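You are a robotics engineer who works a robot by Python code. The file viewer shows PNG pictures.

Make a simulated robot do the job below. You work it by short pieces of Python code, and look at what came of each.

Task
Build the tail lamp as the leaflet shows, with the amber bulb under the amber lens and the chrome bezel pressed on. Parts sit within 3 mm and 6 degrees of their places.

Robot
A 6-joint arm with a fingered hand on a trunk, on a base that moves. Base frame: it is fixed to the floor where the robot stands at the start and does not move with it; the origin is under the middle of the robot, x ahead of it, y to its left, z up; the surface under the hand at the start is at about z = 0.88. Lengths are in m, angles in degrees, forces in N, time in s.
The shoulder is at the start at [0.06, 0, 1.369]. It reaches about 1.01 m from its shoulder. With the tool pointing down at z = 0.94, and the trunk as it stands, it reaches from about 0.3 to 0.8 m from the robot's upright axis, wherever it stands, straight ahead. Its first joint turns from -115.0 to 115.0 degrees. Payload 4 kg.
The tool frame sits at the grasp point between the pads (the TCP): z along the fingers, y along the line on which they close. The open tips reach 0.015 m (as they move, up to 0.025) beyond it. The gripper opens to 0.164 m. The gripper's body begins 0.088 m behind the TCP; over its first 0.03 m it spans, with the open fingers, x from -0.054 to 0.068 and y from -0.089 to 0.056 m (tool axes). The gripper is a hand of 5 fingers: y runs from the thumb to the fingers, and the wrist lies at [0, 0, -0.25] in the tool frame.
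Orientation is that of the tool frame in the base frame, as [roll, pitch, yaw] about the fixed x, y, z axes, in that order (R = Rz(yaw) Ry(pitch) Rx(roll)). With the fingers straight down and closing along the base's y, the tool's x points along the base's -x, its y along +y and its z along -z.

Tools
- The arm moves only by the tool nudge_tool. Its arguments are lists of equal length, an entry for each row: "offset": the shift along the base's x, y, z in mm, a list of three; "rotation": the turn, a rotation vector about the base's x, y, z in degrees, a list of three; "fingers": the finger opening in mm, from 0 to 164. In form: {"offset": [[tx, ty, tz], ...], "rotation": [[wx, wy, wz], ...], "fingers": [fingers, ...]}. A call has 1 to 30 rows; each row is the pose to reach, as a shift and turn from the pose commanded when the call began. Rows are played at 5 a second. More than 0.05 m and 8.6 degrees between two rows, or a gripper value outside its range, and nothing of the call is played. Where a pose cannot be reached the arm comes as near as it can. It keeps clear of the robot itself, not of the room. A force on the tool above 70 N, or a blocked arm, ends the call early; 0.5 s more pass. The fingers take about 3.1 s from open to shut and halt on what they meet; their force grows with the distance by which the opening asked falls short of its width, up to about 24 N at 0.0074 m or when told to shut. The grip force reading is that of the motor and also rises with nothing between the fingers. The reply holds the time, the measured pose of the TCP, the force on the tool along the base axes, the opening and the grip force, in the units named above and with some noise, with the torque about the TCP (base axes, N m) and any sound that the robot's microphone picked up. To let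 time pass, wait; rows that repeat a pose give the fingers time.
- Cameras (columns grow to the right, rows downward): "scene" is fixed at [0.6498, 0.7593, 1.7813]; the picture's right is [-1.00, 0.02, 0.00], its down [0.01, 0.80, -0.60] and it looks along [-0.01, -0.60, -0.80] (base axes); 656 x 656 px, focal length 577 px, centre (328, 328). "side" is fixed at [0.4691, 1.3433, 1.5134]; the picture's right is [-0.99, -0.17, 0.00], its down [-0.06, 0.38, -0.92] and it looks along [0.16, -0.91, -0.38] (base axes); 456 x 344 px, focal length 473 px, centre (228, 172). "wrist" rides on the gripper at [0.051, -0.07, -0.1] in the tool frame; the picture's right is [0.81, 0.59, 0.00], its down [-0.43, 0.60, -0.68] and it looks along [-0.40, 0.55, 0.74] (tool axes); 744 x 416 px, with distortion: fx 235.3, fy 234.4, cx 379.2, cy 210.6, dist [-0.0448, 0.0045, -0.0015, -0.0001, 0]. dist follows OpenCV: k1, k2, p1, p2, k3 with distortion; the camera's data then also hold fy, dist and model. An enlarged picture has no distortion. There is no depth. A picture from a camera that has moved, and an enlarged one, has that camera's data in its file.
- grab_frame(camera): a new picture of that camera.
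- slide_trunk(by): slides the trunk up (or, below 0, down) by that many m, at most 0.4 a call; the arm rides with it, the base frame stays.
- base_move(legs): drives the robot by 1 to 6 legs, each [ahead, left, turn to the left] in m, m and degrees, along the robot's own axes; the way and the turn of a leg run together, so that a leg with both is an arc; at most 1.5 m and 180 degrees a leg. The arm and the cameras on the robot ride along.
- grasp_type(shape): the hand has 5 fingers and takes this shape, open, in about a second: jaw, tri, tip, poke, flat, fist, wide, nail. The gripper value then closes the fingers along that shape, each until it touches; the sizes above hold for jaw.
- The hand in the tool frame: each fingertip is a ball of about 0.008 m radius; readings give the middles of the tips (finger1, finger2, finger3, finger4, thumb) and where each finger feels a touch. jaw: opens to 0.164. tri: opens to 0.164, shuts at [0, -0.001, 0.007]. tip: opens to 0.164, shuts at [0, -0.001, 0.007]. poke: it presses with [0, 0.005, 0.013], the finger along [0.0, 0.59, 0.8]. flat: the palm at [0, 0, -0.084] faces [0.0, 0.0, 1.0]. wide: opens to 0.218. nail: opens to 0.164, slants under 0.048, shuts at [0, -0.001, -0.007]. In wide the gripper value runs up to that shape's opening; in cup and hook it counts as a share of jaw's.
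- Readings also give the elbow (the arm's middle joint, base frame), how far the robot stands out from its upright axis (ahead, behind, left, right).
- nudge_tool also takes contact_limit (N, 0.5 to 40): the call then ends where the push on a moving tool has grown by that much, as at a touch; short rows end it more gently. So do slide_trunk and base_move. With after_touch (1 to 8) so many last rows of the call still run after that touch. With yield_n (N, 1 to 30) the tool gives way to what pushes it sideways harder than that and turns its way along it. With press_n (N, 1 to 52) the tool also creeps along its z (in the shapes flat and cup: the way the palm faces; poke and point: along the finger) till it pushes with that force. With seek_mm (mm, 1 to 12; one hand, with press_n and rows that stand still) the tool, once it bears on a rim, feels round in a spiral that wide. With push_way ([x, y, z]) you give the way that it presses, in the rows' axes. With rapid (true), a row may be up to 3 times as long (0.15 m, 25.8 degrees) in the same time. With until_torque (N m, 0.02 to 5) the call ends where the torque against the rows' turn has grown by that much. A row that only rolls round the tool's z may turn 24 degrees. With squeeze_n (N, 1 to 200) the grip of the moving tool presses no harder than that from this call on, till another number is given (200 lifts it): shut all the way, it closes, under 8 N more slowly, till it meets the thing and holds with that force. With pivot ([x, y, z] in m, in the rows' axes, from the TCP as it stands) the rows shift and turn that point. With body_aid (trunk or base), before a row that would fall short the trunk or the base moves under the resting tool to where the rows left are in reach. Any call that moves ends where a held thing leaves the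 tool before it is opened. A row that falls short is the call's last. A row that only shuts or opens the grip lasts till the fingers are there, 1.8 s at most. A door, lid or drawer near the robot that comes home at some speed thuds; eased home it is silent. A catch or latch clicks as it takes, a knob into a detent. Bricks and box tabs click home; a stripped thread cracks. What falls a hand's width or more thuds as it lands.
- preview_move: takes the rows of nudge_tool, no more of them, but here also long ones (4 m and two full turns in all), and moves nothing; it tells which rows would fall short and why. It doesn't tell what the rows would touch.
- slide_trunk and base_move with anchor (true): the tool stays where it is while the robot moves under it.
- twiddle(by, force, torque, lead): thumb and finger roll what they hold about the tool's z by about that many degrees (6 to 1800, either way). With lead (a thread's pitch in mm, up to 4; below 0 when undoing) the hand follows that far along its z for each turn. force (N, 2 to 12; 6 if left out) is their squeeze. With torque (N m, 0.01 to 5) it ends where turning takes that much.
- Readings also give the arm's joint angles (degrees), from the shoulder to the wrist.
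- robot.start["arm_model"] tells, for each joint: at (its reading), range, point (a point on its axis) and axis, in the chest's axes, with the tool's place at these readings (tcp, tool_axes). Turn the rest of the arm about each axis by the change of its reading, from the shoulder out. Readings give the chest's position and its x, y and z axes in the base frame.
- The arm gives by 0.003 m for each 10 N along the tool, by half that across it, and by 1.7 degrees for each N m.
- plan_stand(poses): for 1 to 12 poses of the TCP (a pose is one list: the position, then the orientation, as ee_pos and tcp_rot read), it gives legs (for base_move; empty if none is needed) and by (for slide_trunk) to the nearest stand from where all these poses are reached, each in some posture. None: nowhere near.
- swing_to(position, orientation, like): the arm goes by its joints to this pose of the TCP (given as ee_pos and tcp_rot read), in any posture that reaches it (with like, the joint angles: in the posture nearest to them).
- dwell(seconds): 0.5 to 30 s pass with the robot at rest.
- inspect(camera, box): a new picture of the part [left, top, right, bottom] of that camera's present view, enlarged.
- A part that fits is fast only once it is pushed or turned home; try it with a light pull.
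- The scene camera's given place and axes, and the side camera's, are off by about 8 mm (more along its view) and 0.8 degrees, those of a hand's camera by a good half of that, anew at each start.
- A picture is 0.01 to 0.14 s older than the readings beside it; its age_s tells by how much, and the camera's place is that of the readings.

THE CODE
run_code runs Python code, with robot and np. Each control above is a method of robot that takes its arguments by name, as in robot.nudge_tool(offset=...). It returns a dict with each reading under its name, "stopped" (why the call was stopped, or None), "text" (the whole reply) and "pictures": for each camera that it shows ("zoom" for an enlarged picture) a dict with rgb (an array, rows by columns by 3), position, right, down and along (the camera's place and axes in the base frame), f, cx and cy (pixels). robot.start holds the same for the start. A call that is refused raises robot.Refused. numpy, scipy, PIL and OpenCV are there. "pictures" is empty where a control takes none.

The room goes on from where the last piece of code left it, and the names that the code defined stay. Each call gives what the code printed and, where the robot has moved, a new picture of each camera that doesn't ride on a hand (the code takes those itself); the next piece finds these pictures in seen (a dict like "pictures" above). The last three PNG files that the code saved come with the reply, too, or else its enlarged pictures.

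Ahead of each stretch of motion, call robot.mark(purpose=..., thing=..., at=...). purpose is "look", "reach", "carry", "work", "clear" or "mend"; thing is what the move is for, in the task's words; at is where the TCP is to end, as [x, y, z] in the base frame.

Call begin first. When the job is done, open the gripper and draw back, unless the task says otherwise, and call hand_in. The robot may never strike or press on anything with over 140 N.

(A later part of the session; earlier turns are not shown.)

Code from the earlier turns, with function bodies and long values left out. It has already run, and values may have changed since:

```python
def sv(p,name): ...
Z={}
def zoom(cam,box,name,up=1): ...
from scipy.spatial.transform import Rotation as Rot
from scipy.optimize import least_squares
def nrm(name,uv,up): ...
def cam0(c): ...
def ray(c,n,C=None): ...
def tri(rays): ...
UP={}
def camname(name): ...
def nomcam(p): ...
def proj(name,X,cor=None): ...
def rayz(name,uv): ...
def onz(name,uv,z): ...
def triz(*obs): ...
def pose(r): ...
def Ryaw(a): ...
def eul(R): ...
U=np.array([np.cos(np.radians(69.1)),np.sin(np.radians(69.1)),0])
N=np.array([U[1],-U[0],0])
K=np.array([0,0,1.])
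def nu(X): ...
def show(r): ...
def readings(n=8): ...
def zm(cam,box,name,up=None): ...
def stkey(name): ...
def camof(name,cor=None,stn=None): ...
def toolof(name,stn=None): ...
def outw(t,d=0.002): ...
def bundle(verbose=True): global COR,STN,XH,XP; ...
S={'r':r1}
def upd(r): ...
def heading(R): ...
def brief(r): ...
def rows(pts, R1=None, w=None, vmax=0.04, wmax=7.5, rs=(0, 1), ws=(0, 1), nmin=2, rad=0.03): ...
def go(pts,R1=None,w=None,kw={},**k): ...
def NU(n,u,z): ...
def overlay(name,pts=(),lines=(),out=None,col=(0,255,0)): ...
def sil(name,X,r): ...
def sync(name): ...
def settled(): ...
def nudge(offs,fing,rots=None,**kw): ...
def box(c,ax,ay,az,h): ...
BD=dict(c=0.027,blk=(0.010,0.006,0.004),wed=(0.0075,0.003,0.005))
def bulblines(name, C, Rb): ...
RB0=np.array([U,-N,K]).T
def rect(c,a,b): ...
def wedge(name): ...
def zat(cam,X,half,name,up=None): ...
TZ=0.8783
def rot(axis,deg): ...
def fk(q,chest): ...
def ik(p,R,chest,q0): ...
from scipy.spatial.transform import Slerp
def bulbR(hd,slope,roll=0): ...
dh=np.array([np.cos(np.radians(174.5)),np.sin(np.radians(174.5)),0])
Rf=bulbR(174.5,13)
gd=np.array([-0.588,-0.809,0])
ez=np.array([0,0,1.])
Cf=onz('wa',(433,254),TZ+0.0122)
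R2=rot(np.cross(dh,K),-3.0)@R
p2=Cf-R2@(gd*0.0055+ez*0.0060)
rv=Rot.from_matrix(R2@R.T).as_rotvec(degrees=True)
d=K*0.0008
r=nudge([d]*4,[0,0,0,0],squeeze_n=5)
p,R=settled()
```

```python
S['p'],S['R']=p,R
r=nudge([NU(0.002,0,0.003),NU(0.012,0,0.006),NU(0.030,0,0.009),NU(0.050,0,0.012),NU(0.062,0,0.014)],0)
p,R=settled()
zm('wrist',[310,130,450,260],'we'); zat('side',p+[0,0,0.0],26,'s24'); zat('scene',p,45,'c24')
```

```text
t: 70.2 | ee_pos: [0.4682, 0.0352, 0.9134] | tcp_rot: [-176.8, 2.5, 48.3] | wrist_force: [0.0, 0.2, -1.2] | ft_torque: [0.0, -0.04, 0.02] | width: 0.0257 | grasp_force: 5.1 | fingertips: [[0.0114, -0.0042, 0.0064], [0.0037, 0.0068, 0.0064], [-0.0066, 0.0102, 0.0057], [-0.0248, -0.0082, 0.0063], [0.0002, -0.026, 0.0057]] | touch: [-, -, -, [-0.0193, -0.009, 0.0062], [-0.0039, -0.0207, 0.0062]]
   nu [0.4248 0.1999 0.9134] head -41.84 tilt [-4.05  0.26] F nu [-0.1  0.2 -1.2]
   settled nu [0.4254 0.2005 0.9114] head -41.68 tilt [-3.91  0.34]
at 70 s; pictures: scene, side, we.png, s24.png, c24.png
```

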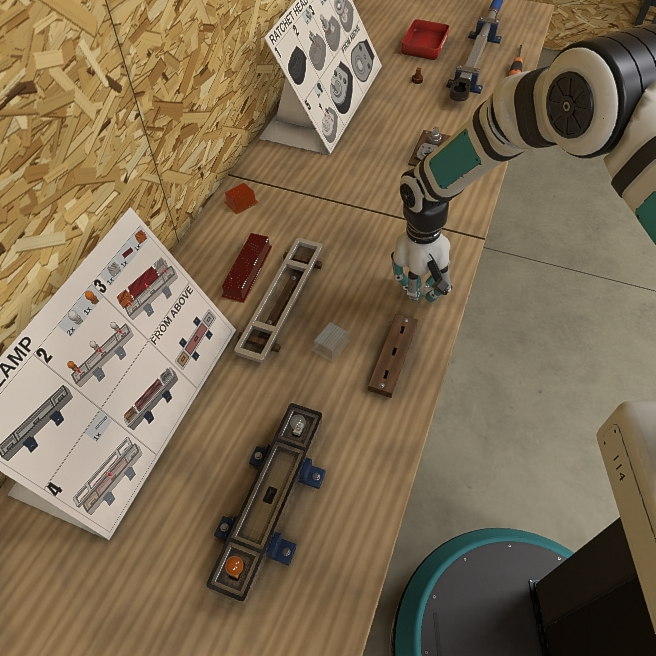

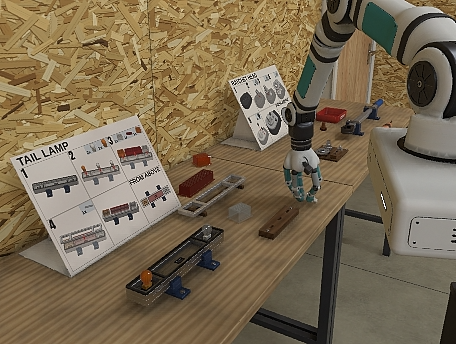

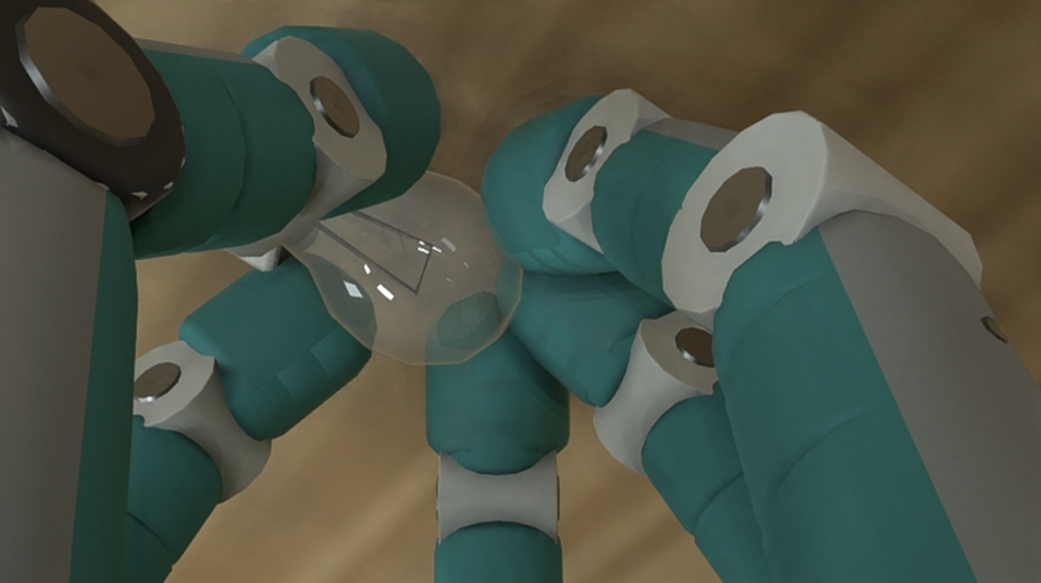

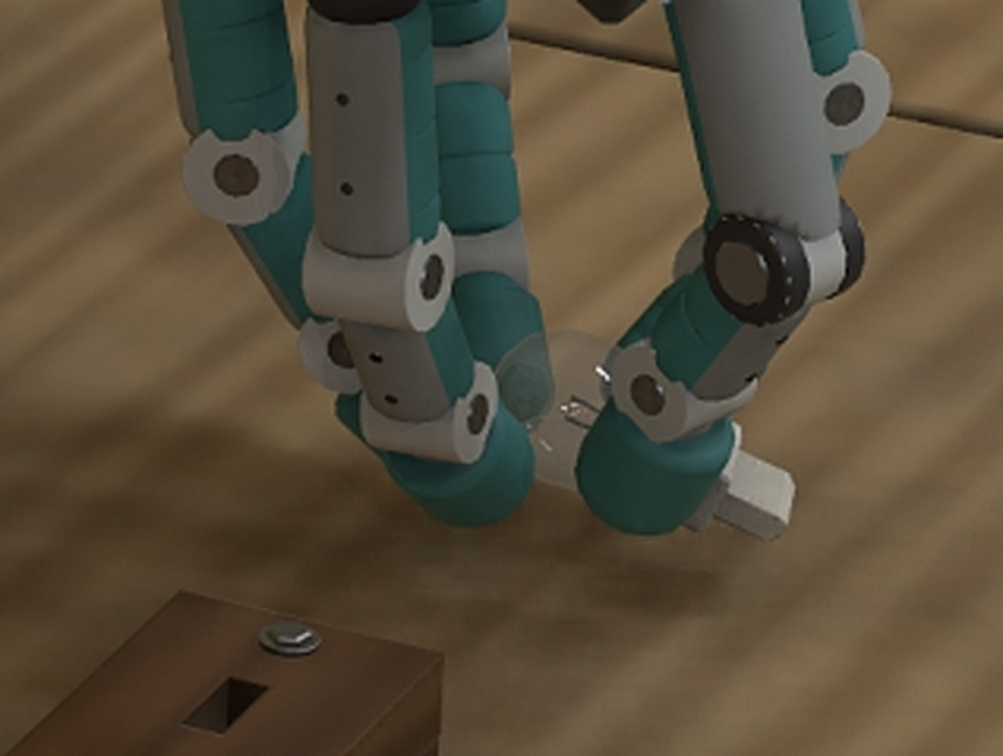

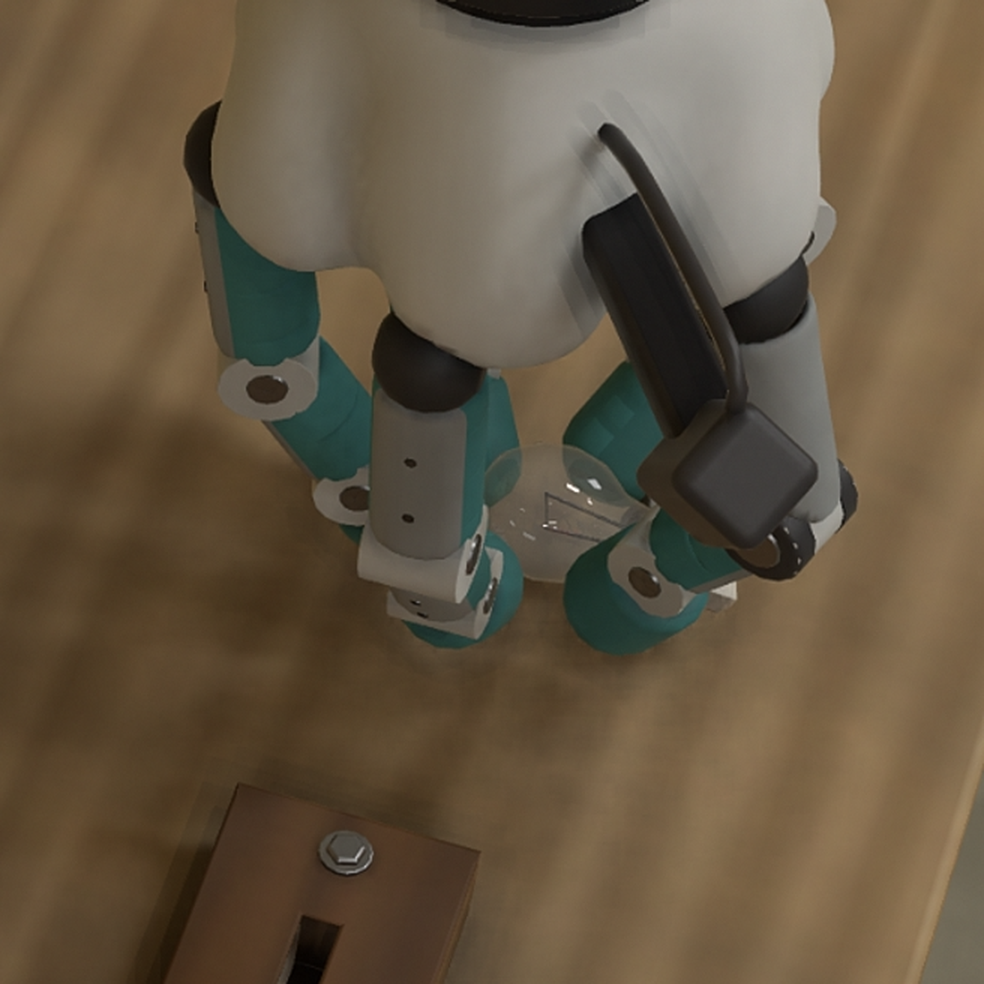

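```python
def fitbulb(obs,C0,R0_,lines=()):
    def f(x):
        C=C0+x[:3]; Rb=Rot.from_rotvec(x[3:]).as_matrix()@R0_; out=[]
        for n,uv,q in obs:
            X=C+Rb@np.array(q); o,R_=camof(n); D=(X-o)@R_[:,2]
            out+=list((proj(n,X)-uv)/UP[n]/Z[n]['f']*D*1000)
        return np.array(out)
    s=least_squares(f,np.zeros(6),x_scale=[1e-3]*3+[0.03]*3); print('res mm',s.fun.round(2))
    return C0+s.x[:3],Rot.from_rotvec(s.x[3:]).as_matrix()@R0_
# check the model on the bulb as it lay on the bench
print('filament',[ (Rf.T@(triz(('f_side',a),('wW',b))[0]-onz('f_side',(395,345),TZ+0.0122))*1000).round(1) for a,b in [((404,326),(489,216)),((398,356),(500,179))]])
Rf2=bulbR(174.5,20)
W=0.0365
sgn=np.sign(Rf2[2,1])
obs=[('we',(424,267),(0,0,0)),('s24',(567,409),(0,0,0)),('c24',(545,512),(0,0,0)),
('we',(433,247),(0.0035,0,0)),('we',(417,293),(-0.0035,0,0)),('c24',(549,527),(0.0035,0,0)),('c24',(546,494),(-0.0035,0,0)),
('s24',(792,478),(-0.0075,sgn*0.0026,-W)),('s24',(787,524),(0.0075,sgn*0.0026,-W)),('s24',(772,542),(0.0075,-sgn*0.0026,-W)),('c24',(733,606),(0.0075,sgn*0.0026,-W))]
Ch,Rh=fitbulb(obs,p+R@np.array([-0.006,-0.008,0.004]),Rf2)
BD['c']=0.0265
for nm in ['s24','c24','we']: overlay(nm,[],bulblines(nm,Ch,Rh),out=nm+'_o')
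cT=R.T@(Ch-p); RT=R.T@Rh; print(cT,RT,'alpha',np.degrees(np.arccos(-RT[2,2])))
```

```text
filament [array([-3.9,  0.9, -0.8]), array([ 3.8,  0.7, -0.9])]
res mm [-0.35  0.39  0.52  0.02  0.26  0.31 -0.5   0.26 -0.42 -0.35 -0.54  0.39  0.17  0.78  0.18 -0.16 -0.88 -0.7  -0.77  0.51 -0.08 -0.66]
[-0.0067 -0.0083  0.0052] [[ 0.8256 -0.2231  0.5183]
 [-0.5634 -0.3763  0.7355]
 [ 0.031  -0.8993 -0.4363]] alpha 64.13023998385594
at 70 s; pictures: s24_o.png, c24_o.png, we_o.png
```

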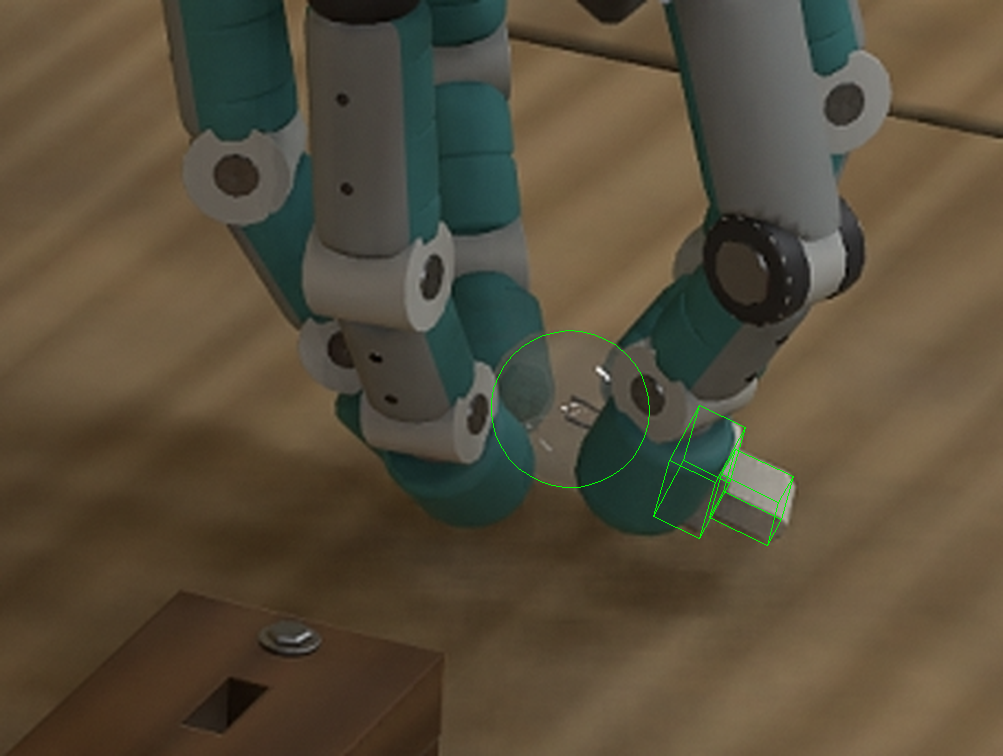

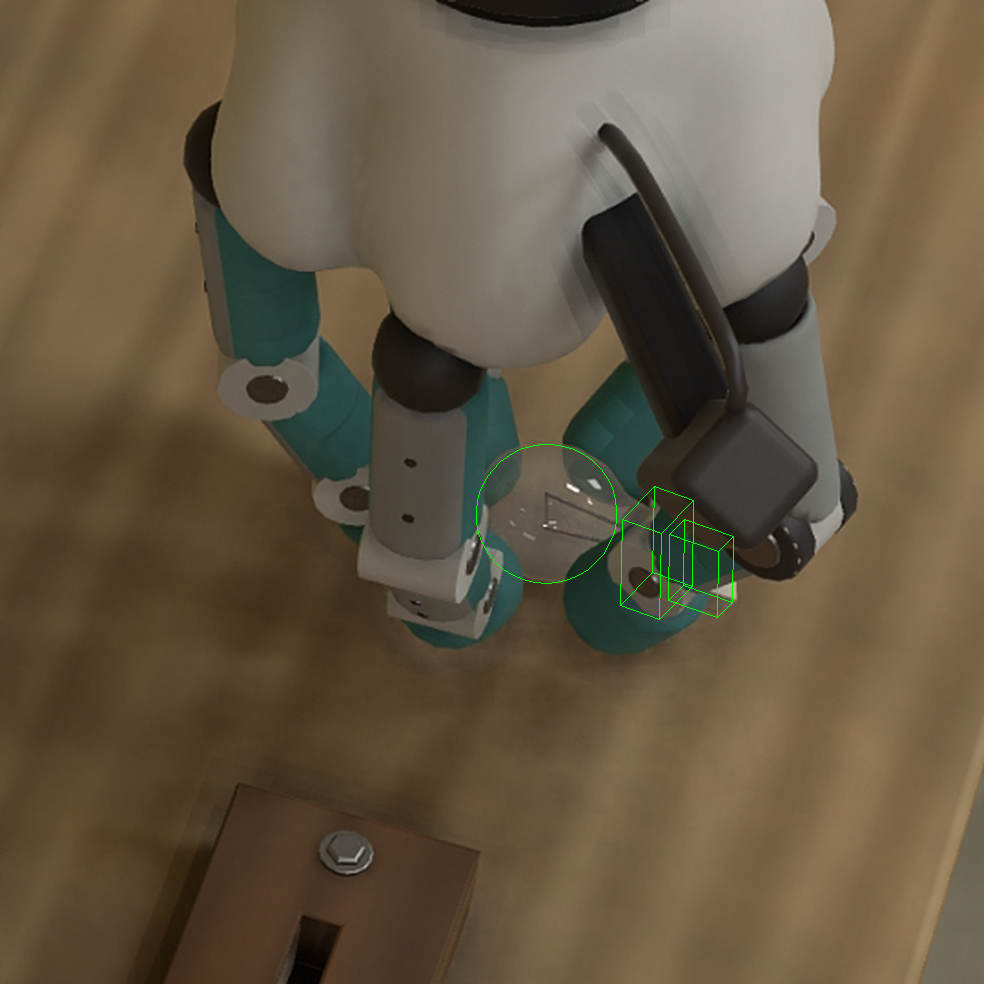

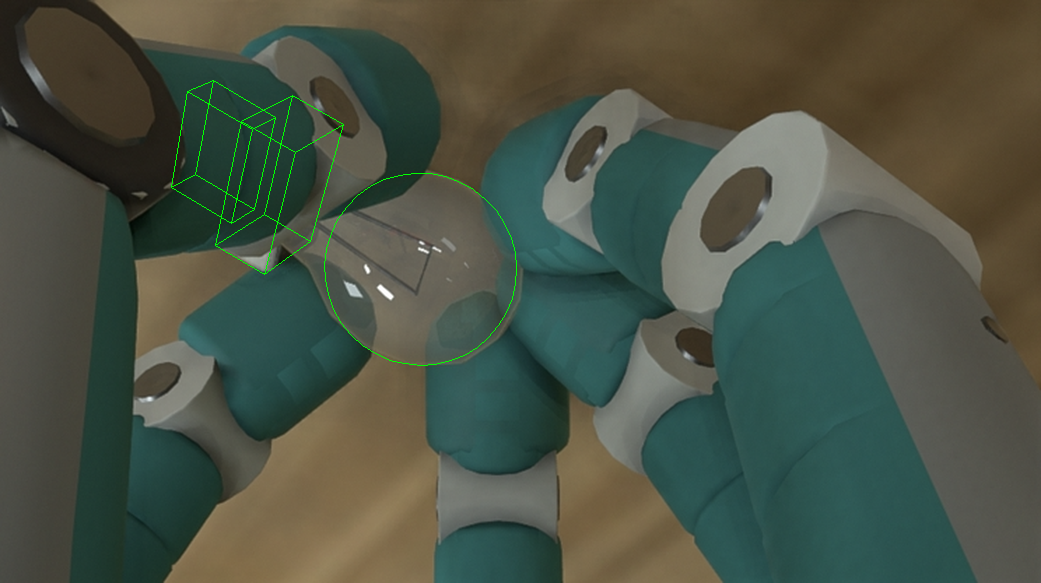

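```python
Rpl=RB0@RT.T; print('tool z',nu(Rpl[:,2]))
slot=XP['b3'].copy(); slot[2]=0.8960
def tiltrows(p,R,Rend,Cpath,n):
    sl=Slerp([0,1],Rot.from_matrix([R,Rend])); t=np.arange(1,n+1)/n; a=0.2
    e=np.where(t<a,t*t/(2*a),np.where(t>1-a,1-a-(1-t)**2/(2*a),t-a/2))/(1-a)
    offs=[];rots=[]
    for ti,ei in zip(t,e):
        Ri=sl(ei).as_matrix(); offs.append(Cpath(ti,ei)-Ri@cT-p); rots.append(Rot.from_matrix(Ri@R.T).as_rotvec(degrees=True))
    return np.array(offs),np.array(rots)
C0=p+R@cT; C1=slot+K*(W+0.012)
def Cpath(t,e):
    X=C0+(C1-C0)*e; X[2]=C0[2]+(C1[2]-C0[2])*t+0.028*np.sin(np.pi*t**0.8); return X
offs,rots=tiltrows(p,R,Rpl,Cpath,22)
pv=robot.preview_move(offset=(offs*1000).tolist(),rotation=rots.tolist(),fingers=[0]*len(offs)); print(pv['text'])
q=S['r']['joint angles']; ch=np.array(S['r']['chest position']); print(q,ch)
for o,rv in zip(offs,rots):
    Ri=Rot.from_rotvec(rv,degrees=True).as_matrix()@R; q,c=ik(p+o,Ri,ch,q); wb=p+o+Ri@(cT-RT[:,2]*W)
    print(q.round(0),nu(wb).round(3))
d=slot+K*(W-0.010)-Rpl@cT-p
print(robot.preview_move(offset=[(offs[-1]*1000).tolist(),(d*1000).tolist(),((d-Rpl[:,2]*0.05)*1000).tolist()],rotation=[rots[-1].tolist()]*3,fingers=[0]*3)['text'])
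```

```text
tool z [ 0.8993  0.031  -0.4363]
every row is in reach
fingertips at the last pose, as now bent (base frame): [[0.517, 0.134, 0.957], [0.515, 0.122, 0.961], [0.51, 0.112, 0.958], [0.498, 0.112, 0.936], [0.508, 0.141, 0.935]]
[66.4, 66.3, 0.0, 79.4, -6.1, 36.2, -20.0] [0.189  0.5839 1.3672]
[ 67.  65.   0.  80.  -5.  36. -21.] [0.382 0.189 0.902]
[ 67.  64.   0.  82.  -4.  35. -22.] [0.383 0.192 0.908]
[ 68.  62.   0.  85.  -1.  33. -25.] [0.384 0.195 0.913]
[ 68.  60.   0.  87.   4.  30. -29.] [0.385 0.2   0.916]
[ 69.  58.   0.  91.  12.  27. -36.] [0.387 0.206 0.919]
[ 70.  57.   0.  94.  21.  24. -45.] [0.39  0.212 0.921]
[ 71.  56.   0.  97.  33.  23. -57.] [0.392 0.219 0.922]
[ 72.  55.   0.  99.  46.  22. -69.] [0.394 0.225 0.923]
[ 73.  54.   0. 102.  59.  22. -83.] [0.397 0.231 0.923]
[ 75.  54.   0. 104.  72.  23. -95.] [0.399 0.238 0.923]
[  76.   54.    0.  106.   82.   26. -106.] [0.402 0.244 0.923]
[  77.   54.    0.  108.   91.   29. -114.] [0.405 0.25  0.922]
[  78.   55.    0.  109.   97.   33. -121.] [0.408 0.256 0.921]
[  79.   56.    0.  110.  102.   37. -127.] [0.411 0.263 0.92 ]
[  80.   57.    0.  111.  106.   41. -131.] [0.414 0.269 0.919]
[  80.   59.    0.  112.  109.   46. -135.] [0.417 0.275 0.917]
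[  81.   60.    0.  112.  111.   50. -138.] [0.42  0.281 0.916]
[  82.   62.    0.  113.  113.   55. -140.] [0.423 0.287 0.914]
[  83.   64.    0.  112.  114.   59. -142.] [0.426 0.292 0.913]
[  83.   66.    0.  112.  115.   61. -143.] [0.428 0.296 0.911]
[  83.   67.    0.  112.  115.   63. -143.] [0.429 0.298 0.91 ]
[  83.   67.    0.  112.  115.   64. -144.] [0.429 0.298 0.908]
every row is in reach
fingertips at the last pose, as now bent (base frame): [[0.475, 0.148, 0.957], [0.473, 0.137, 0.96], [0.467, 0.127, 0.958], [0.455, 0.126, 0.936], [0.465, 0.156, 0.935]]
at 70 s; pictures: scene, side
```

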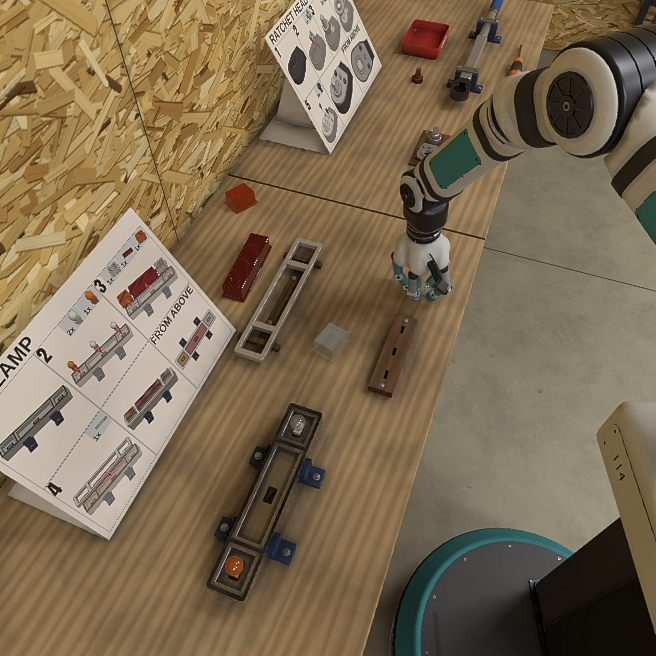

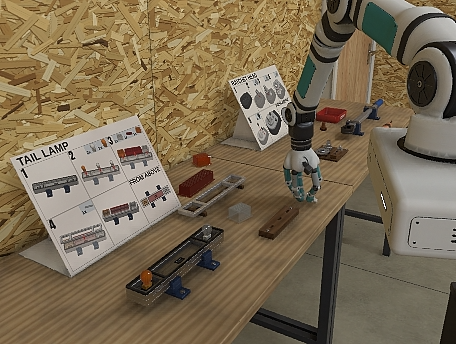

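```python
robot.mark(purpose='mend',thing='clear bulb',at=(slot+K*(W-0.008)-Rpl@cT).tolist())
r=nudge(offs,0,rots=rots); print(r['joint angles'])
p,R=settled()
zm('wrist',[270,110,450,260],'wf'); zat('side',slot+[0,0,0.028],27,'s25'); zat('scene',slot+[0,0,0.025],40,'c25')
Ch=p+R@cT; Rh=R@RT
for nm in ['s25','c25']: overlay(nm,[],bulblines(nm,Ch,Rh)+[rect(slot,0.008,0.003)],out=nm+'_o')
print(nu(Ch-Rh[:,2]*W-slot)*1000)
```

```text
t: 75.0 | ee_pos: [0.5065, 0.1256, 0.9579] | tcp_rot: [120.8, -31.0, 54.3] | wrist_force: [-0.6, -1.1, -0.2] | ft_torque: [0.02, -0.03, 0.01] | width: 0.0256 | grasp_force: 5.1 | fingertips: [[0.0114, -0.0042, 0.0064], [0.0039, 0.0056, 0.0062], [-0.0082, 0.0087, 0.0049], [-0.0247, -0.0085, 0.0069], [0.0002, -0.026, 0.0057]] | touch: [-, -, -, [-0.0191, -0.0097, 0.0069], [-0.0025, -0.0203, 0.0063]]
   nu [0.4284 0.298  0.9579] head -76.53 tilt [ 48.78 -16.45] F nu [-0.2 -1.2 -0.2]
[83.1, 66.9, 0.0, 111.5, 114.7, 63.3, -143.6]
   settled nu [0.4286 0.2976 0.9579] head -76.69 tilt [ 48.8  -16.46]
[-0.4824 -1.5803 13.6352]
at 75 s; pictures: scene, side, c25.png, s25_o.png, c25_o.png
```

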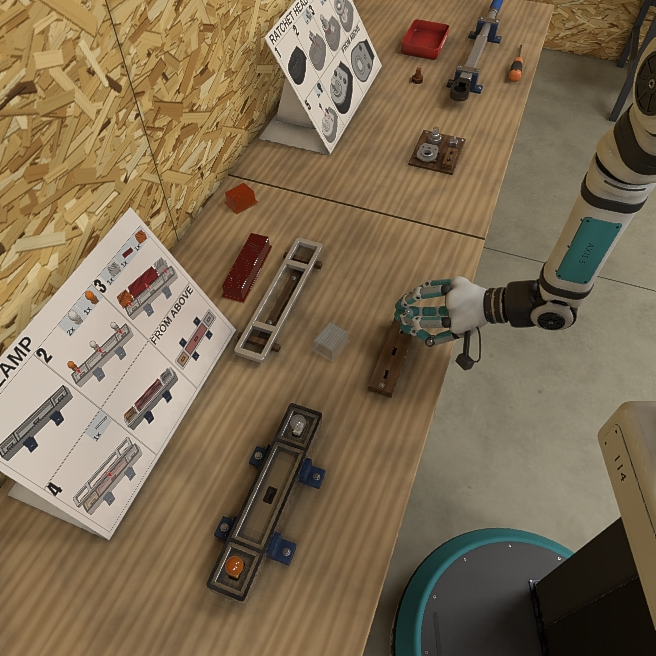

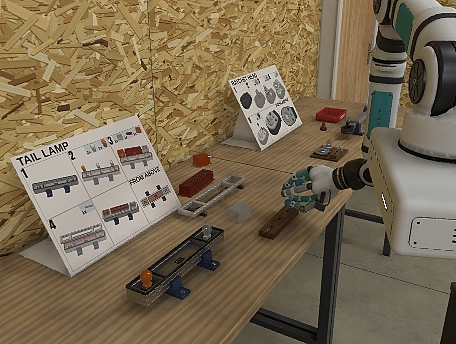

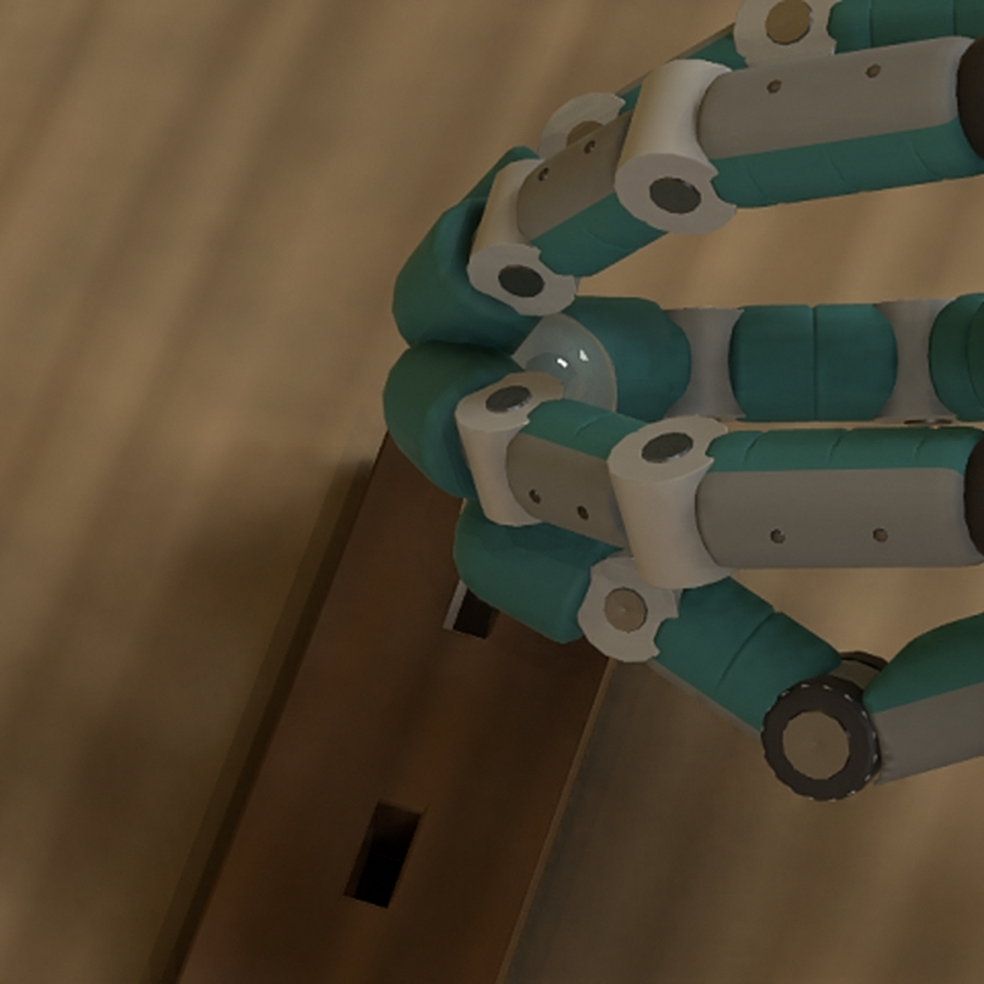

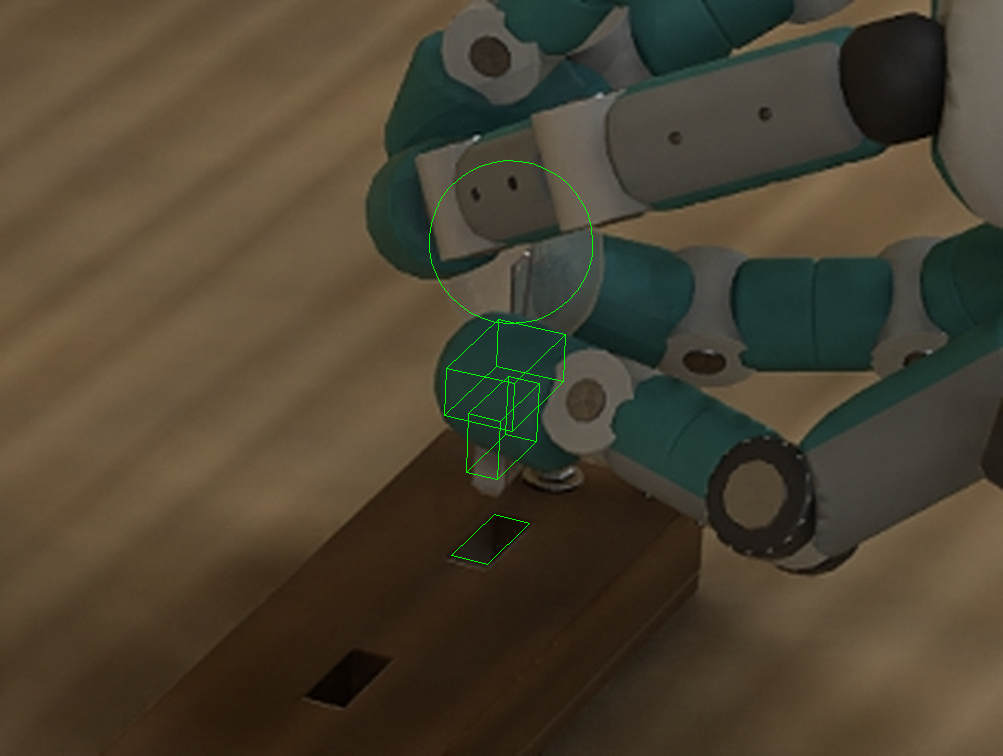

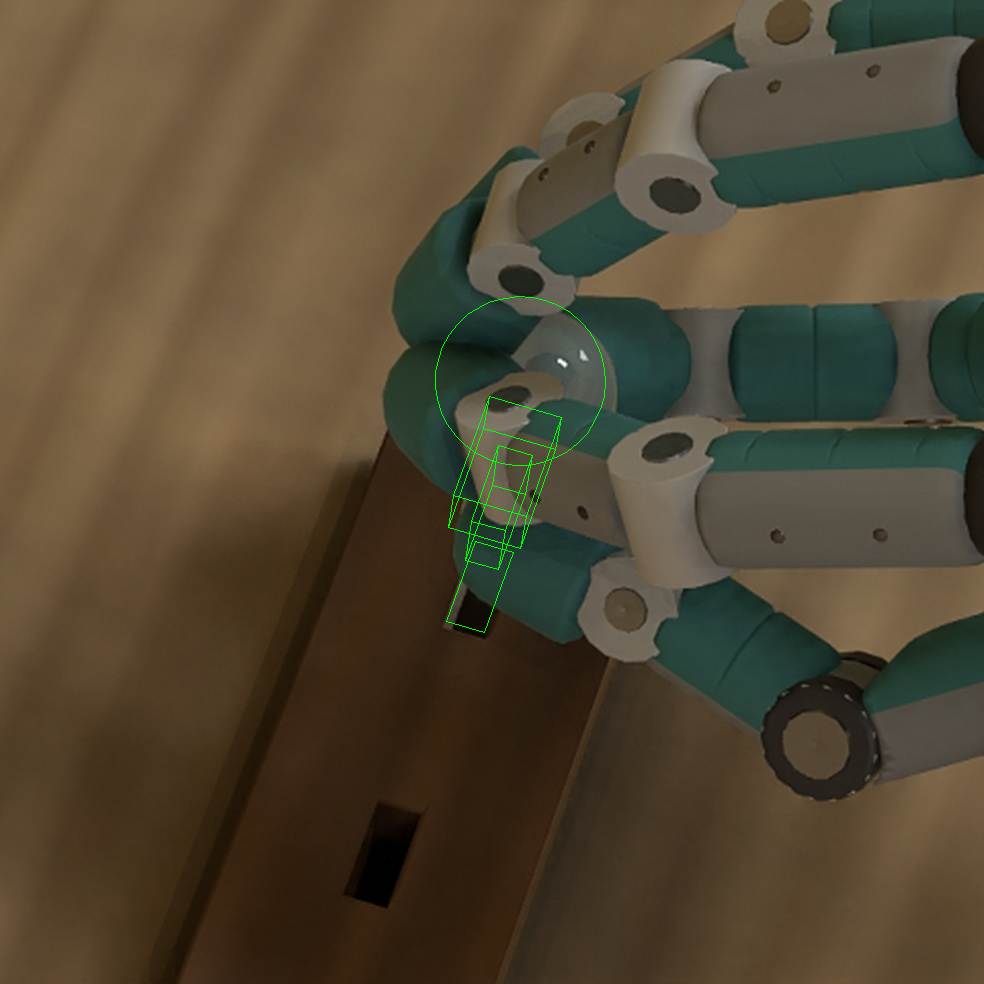

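```python
zat('side',slot+[0,0,0.010],16,'s26')
zm('wrist',[280,140,400,240],'wg')
overlay('wg',[],bulblines('wg',Ch,Rh)[6:12]+[rect(slot,0.008,0.003)],out='wg_o')
for n,uv in [('c25',(343,895)),('c25',(388,908)),('c25',(425,813)),('c25',(379,801)),('s25',(301,697)),('s25',(343,708)),('s25',(396,660)),('s25',(356,649))]:
    print(n,((nu(onz(n,uv,0.896))-nu(XP['b2']))*1000).round(1))
for a,b in [((343,895),(301,697)),((388,908),(343,708)),((425,813),(396,660)),((379,801),(356,649))]:
    x=triz(('c25',a),('s25',b)); print(nu(x[0]),x[1])
```

```text
c25 [  3.3   9.1 -27.3]
c25 [ -3.6   9.  -27.3]
c25 [ -4.   -9.2 -27.3]
c25 [  3.1  -8.9 -27.3]
s25 [  3.5   9.4 -27.3]
s25 [ -3.4   9.4 -27.3]
s25 [ -3.9  -8.4 -27.3]
s25 [  2.8  -8.6 -27.3]
[0.4327 0.3596 0.896 ] [np.float64(0.16), np.float64(0.16)]
[0.4258 0.3595 0.8959] [np.float64(0.2), np.float64(0.2)]
[0.4255 0.3411 0.8956] [np.float64(0.22), np.float64(0.22)]
[0.4323 0.3413 0.8957] [np.float64(0.07), np.float64(0.07)]
at 75 s; pictures: s26.png, wg.png, wg_o.png
```

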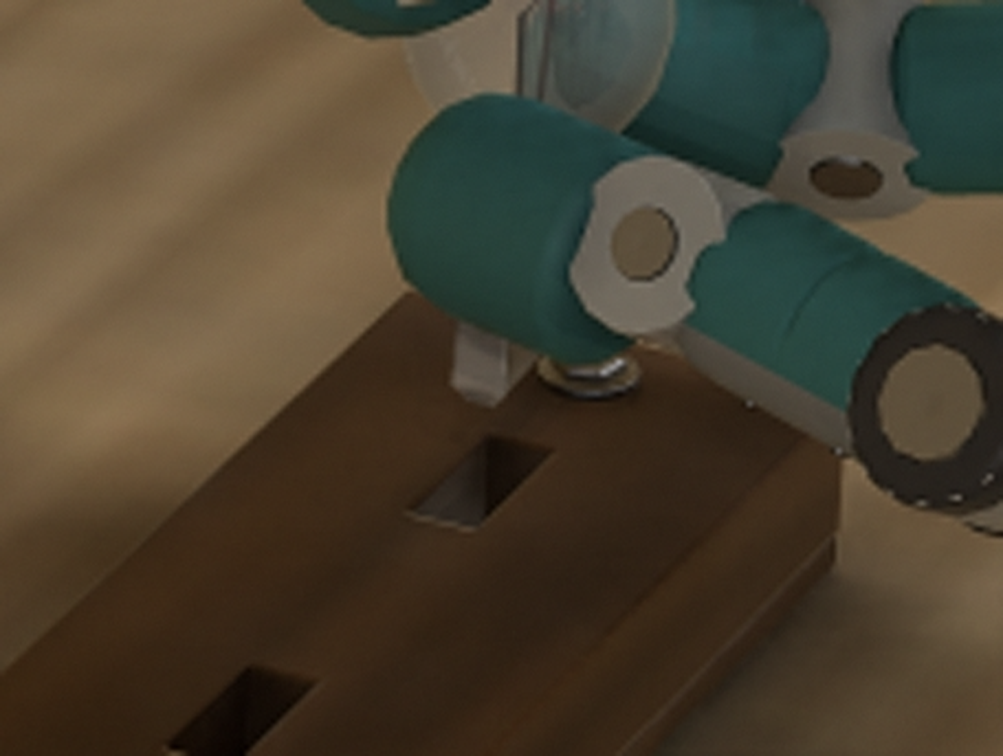

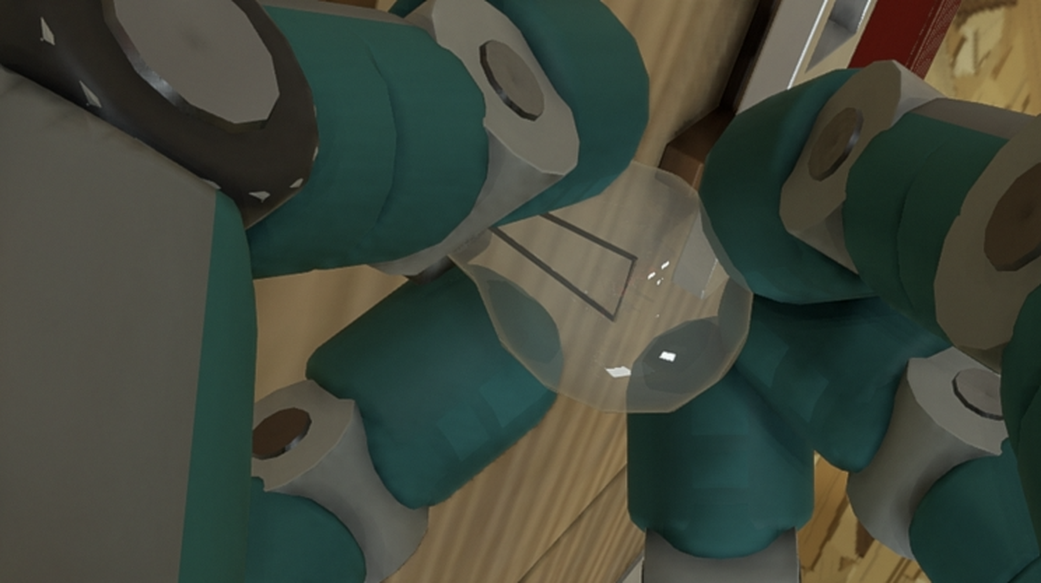

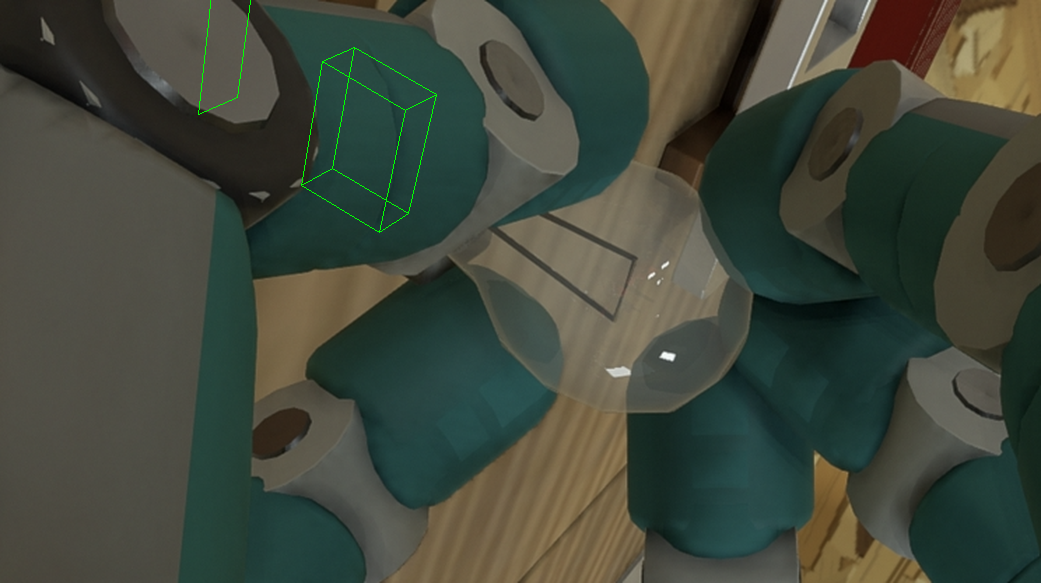

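```python
pa,Ra=toolof('we'); pb,Rb_=toolof('wf')
for c0,s0,c1,s1 in [((410,463),(343,99),(880,535),(765,114)),((408,518),(347,188),(778,536),(675,138)),((415,602),(376,357),(583,513),(513,183)),((423,615),(391,399),(535,496),(475,194))]:
    A,ea=triz(('c24',c0),('s24',s0)); B,eb=triz(('c25',c1),('s25',s1))
    print((Ra.T@(A-pa)*1000).round(1),(Rb_.T@(B-pb)*1000).round(1),'shift nu',(nu(B-(pb+Rb_@Ra.T@(A-pa)))*1000).round(1),ea[0],eb[0])
def fit2(obs,sils,C0,R0_,wname):
    def f(x):
        C=C0+x[:3]; Rb=Rot.from_rotvec(x[3:6]).as_matrix()@R0_; out=list(x[6:9]/0.0015*0.3)
        for n,uv,q in obs:
            X=C+Rb@np.array(q)+(x[6:9] if camname(n)=='wrist' else 0); o,R_=camof(n); D=(X-o)@R_[:,2]
            out+=list((proj(n,X)-uv)/UP[n]/Z[n]['f']*D*1000)
        for n,uv in sils:
            o,d=rayz(n,uv); X=C+(x[6:9] if camname(n)=='wrist' else 0); out.append((np.linalg.norm(np.cross(X-o,d))-0.0125)*1000)
        return np.array(out)
    s=least_squares(f,np.zeros(9),x_scale=[1e-3]*3+[0.03]*3+[1e-3]*3); print('res mm',s.fun.round(2),'wrist shift',nu(s.x[6:9])*1000)
    return C0+s.x[:3],Rot.from_rotvec(s.x[3:6]).as_matrix()@R0_
obs=[('wg',(636,258),(0.0038,0,-0.0008)),('wg',(614,319),(-0.0038,0,-0.0008)),('s25',(529,253),(-0.0038,0,-0.0008)),('s25',(514,268),(0.0038,0,-0.0008)),
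('s26',(449,392),(0.0075,-0.0026,-W)),('s26',(495,409),(0.0075,0.0026,-W))]
sils=[('wg',(752,300)),('wg',(668,412)),('wg',(660,166)),('wg',(560,392)),('s26',(405,45)),('s26',(673,10)),('s26',(655,80)),('c25',(617,385)),('c25',(604,345)),('c25',(578,322))]
Ch2,Rh2=fit2(obs,sils,Ch,Rh,'wg')
slot=NU(0.4290,0.2984,0.8958)
print('glass',nu(Ch2-slot)*1000,'wedge',nu(Ch2-Rh2[:,2]*W-slot)*1000,'up',np.degrees(nu(Rh2[:,2]))[:2],'long',np.degrees(nu(Rh2[:,0])))
overlay('s26',[],bulblines('s26',Ch2,Rh2)[6:]+[rect(slot,0.009,0.0035)],out='s26_o')
```

```text
[ 51.  -16.5 -68.4] [ 50.1 -18.9 -69.7] shift nu [-2.2  0.5 -1.7] 0.02 0.03
[ 50.4 -16.4 -53.6] [ 49.4 -18.7 -54.7] shift nu [-2.1  0.5 -1.7] 0.09 0.06
[ 42.7 -14.  -22.1] [ 41.8 -16.4 -23.3] shift nu [-2.2  0.5 -1.7] 0.02 0.01
[ 38.1 -12.8 -13.2] [ 37.1 -14.9 -14.3] shift nu [-2.   0.2 -1.6] 0.14 0.07
res mm [ 0.34 -0.04  0.47  0.02  0.12 -0.22 -0.51  0.23  0.01 -0.21  0.16 -0.35  0.07  0.37 -0.3  -0.34  0.08  0.2  -0.3  -0.05 -0.3   0.3  -0.06  0.2   0.01] wrist shift [1.6486 0.4156 2.336 ]
glass [-2.3777 -1.1557 48.6162] wedge [-1.7308  1.261  12.2021] up [-1.0154 -3.7936] long [-2.6431 57.1122  3.7434]
at 75 s; pictures: s26_o.png
```

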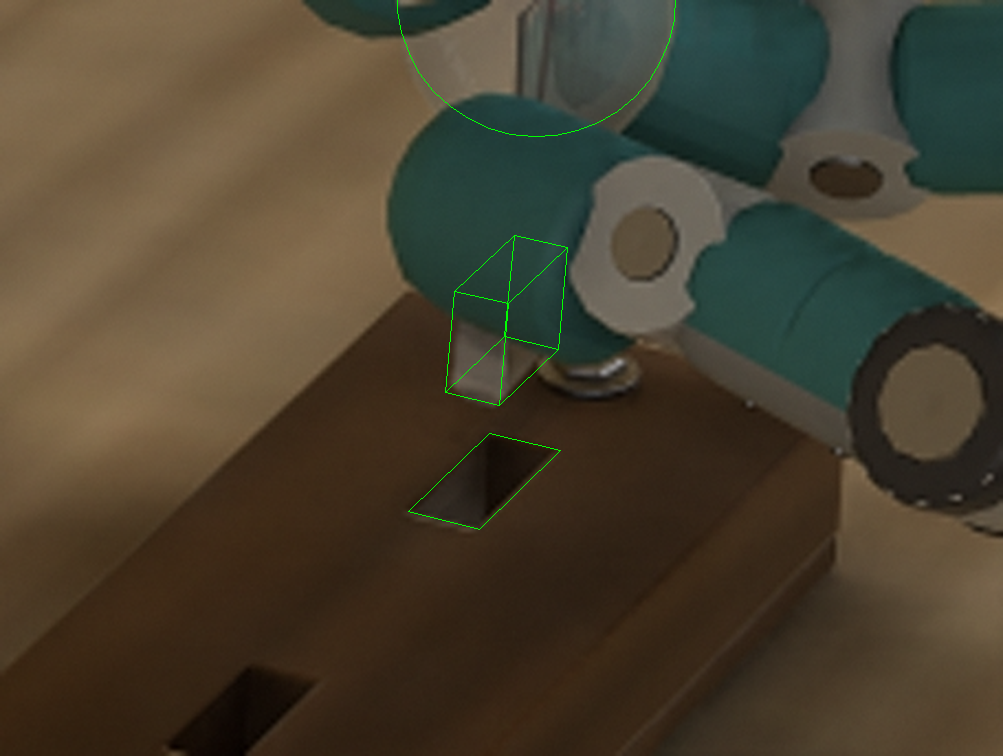

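```python
wb=Ch2-Rh2[:,2]*W
rv=-2.2*N+(-0.0)*U   # about n
up2=Rot.from_rotvec(rv,degrees=True).as_matrix()@Rh2[:,2]
if abs(up2@U)>abs(Rh2[:,2]@U): rv=-rv
Q=Rot.from_rotvec(rv,degrees=True).as_matrix(); print(np.degrees(nu(Q@Rh2[:,2])))
pt=p+NU(-0.002,0.0004,-0.0017)
d=(wb+NU(0.0018,-0.0009,-0.0105))+Q@(pt-wb)-pt
r=nudge([d*[0.6,0.6,0.35],d*[1,1,0.75],d],0,rots=[rv*0.6,rv,rv],contact_limit=2)
p,R=settled()
zat('side',slot+[0,0,0.010],16,'s27'); zat('scene',slot+[0,0,0.025],40,'c27')
```

```text
[-1.0154 -1.5966 57.2645]
t: 75.9 | ee_pos: [0.5077, 0.1254, 0.9482] | tcp_rot: [120.0, -29.0, 54.2] | wrist_force: [0.7, -0.1, 0.0] | ft_torque: [-0.03, -0.02, -0.01] | width: 0.0256 | grasp_force: 5.2 | fingertips: [[0.0114, -0.0042, 0.0064], [0.0039, 0.0056, 0.0062], [-0.0082, 0.0087, 0.0049], [-0.0247, -0.0085, 0.0069], [0.0002, -0.026, 0.0057]] | touch: [-, -, -, [-0.0194, -0.0093, 0.0073], [-0.0036, -0.0216, 0.006]]
   nu [0.4296 0.2983 0.9482] head -75.82 tilt [ 48.37 -17.76] F nu [0.7 0.2 0. ]
   settled nu [0.4308 0.2978 0.9475] head -75.65 tilt [ 48.37 -17.69]
at 76 s; pictures: scene, side, s27.png, c27.png
```

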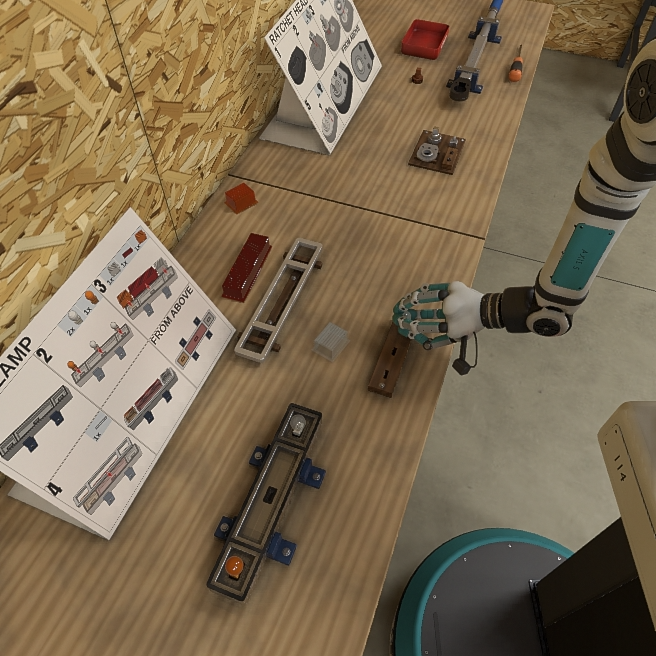

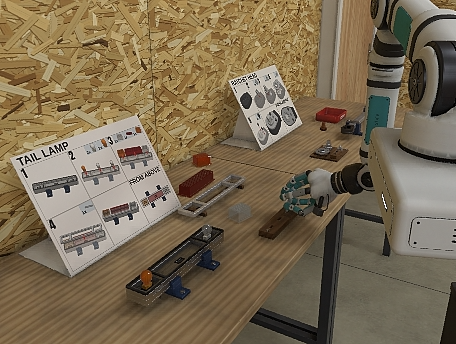

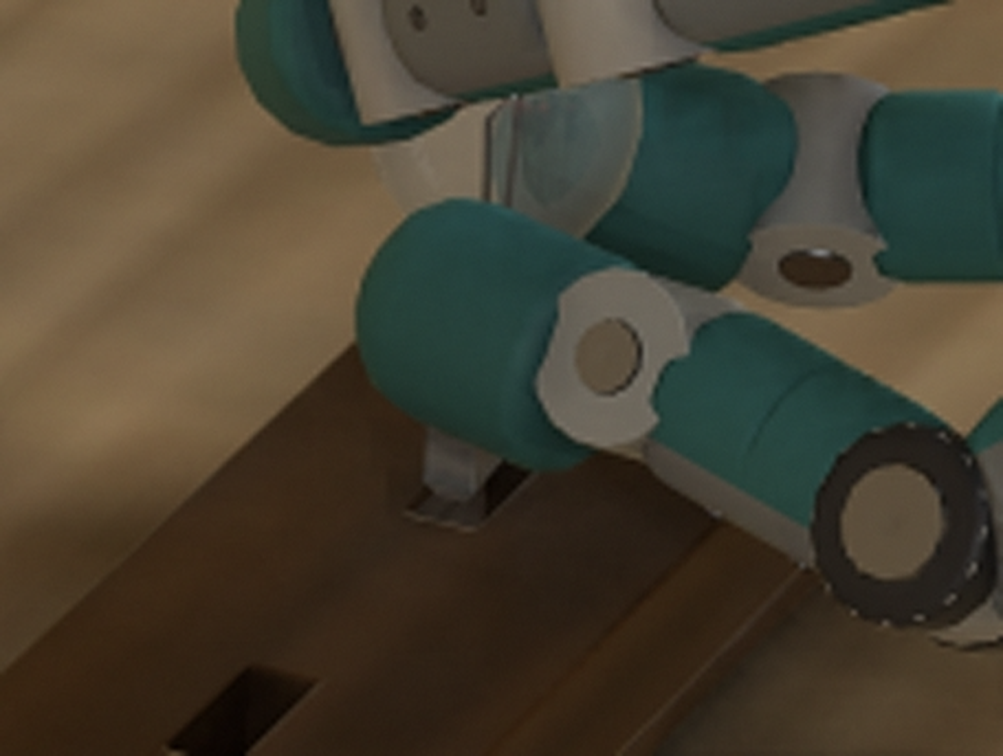

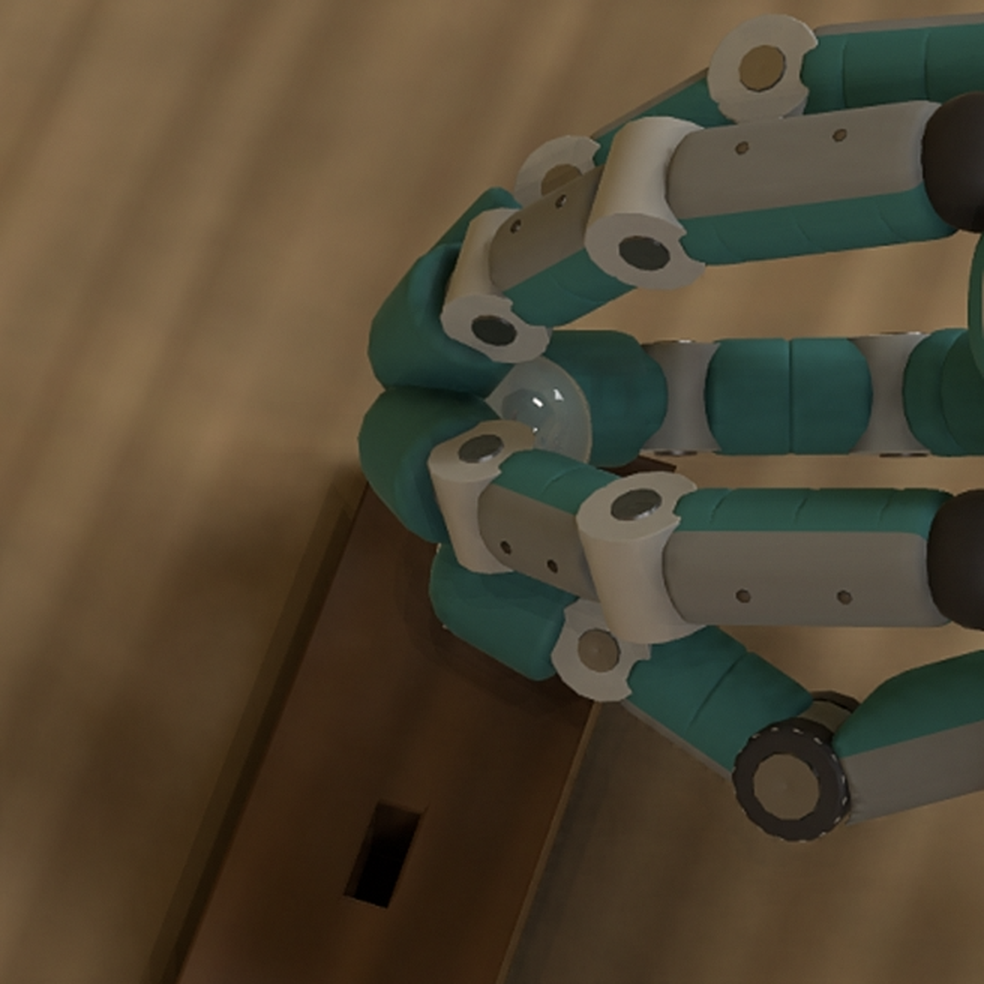

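```python
l=NU(-0.0003,0,0)
r=nudge([l-K*z for z in (0.0015,0.003,0.005,0.0075,0.0098)],0,contact_limit=2)
p,R=settled()
zat('side',slot+[0,0,0.015],22,'s28')
```

```text
STOPPED: stopped in row 2: the force on the tool changed by as much as was asked; the commanded pose now lies on the row's line, as far along as the tool got
t: 76.8 | ee_pos: [0.5072, 0.1253, 0.9468] | tcp_rot: [120.0, -29.0, 54.2] | wrist_force: [0.5, -0.5, -0.2] | ft_torque: [0.04, 0.01, -0.01] | width: 0.0264 | grasp_force: 3.2 | fingertips: [[0.0114, -0.0042, 0.0064], [0.0038, 0.0069, 0.0071], [-0.0087, 0.01, 0.0061], [-0.0247, -0.0085, 0.0069], [0.0002, -0.026, 0.0057]] | touch: [-, -, -, [-0.0196, -0.0089, 0.0067], [-0.0032, -0.0208, 0.0063]] | stopped in row 2: the force on the tool changed by as much as was asked; the commanded pose now lies on the row's line, as far along as the tool got
   nu [0.4291 0.298  0.9468] head -75.82 tilt [ 48.37 -17.76] F nu [ 0.6 -0.3 -0.2]
   settled nu [0.4304 0.2976 0.9475] head -75.80 tilt [ 48.43 -17.69]
at 77 s; pictures: scene, side, s28.png
```

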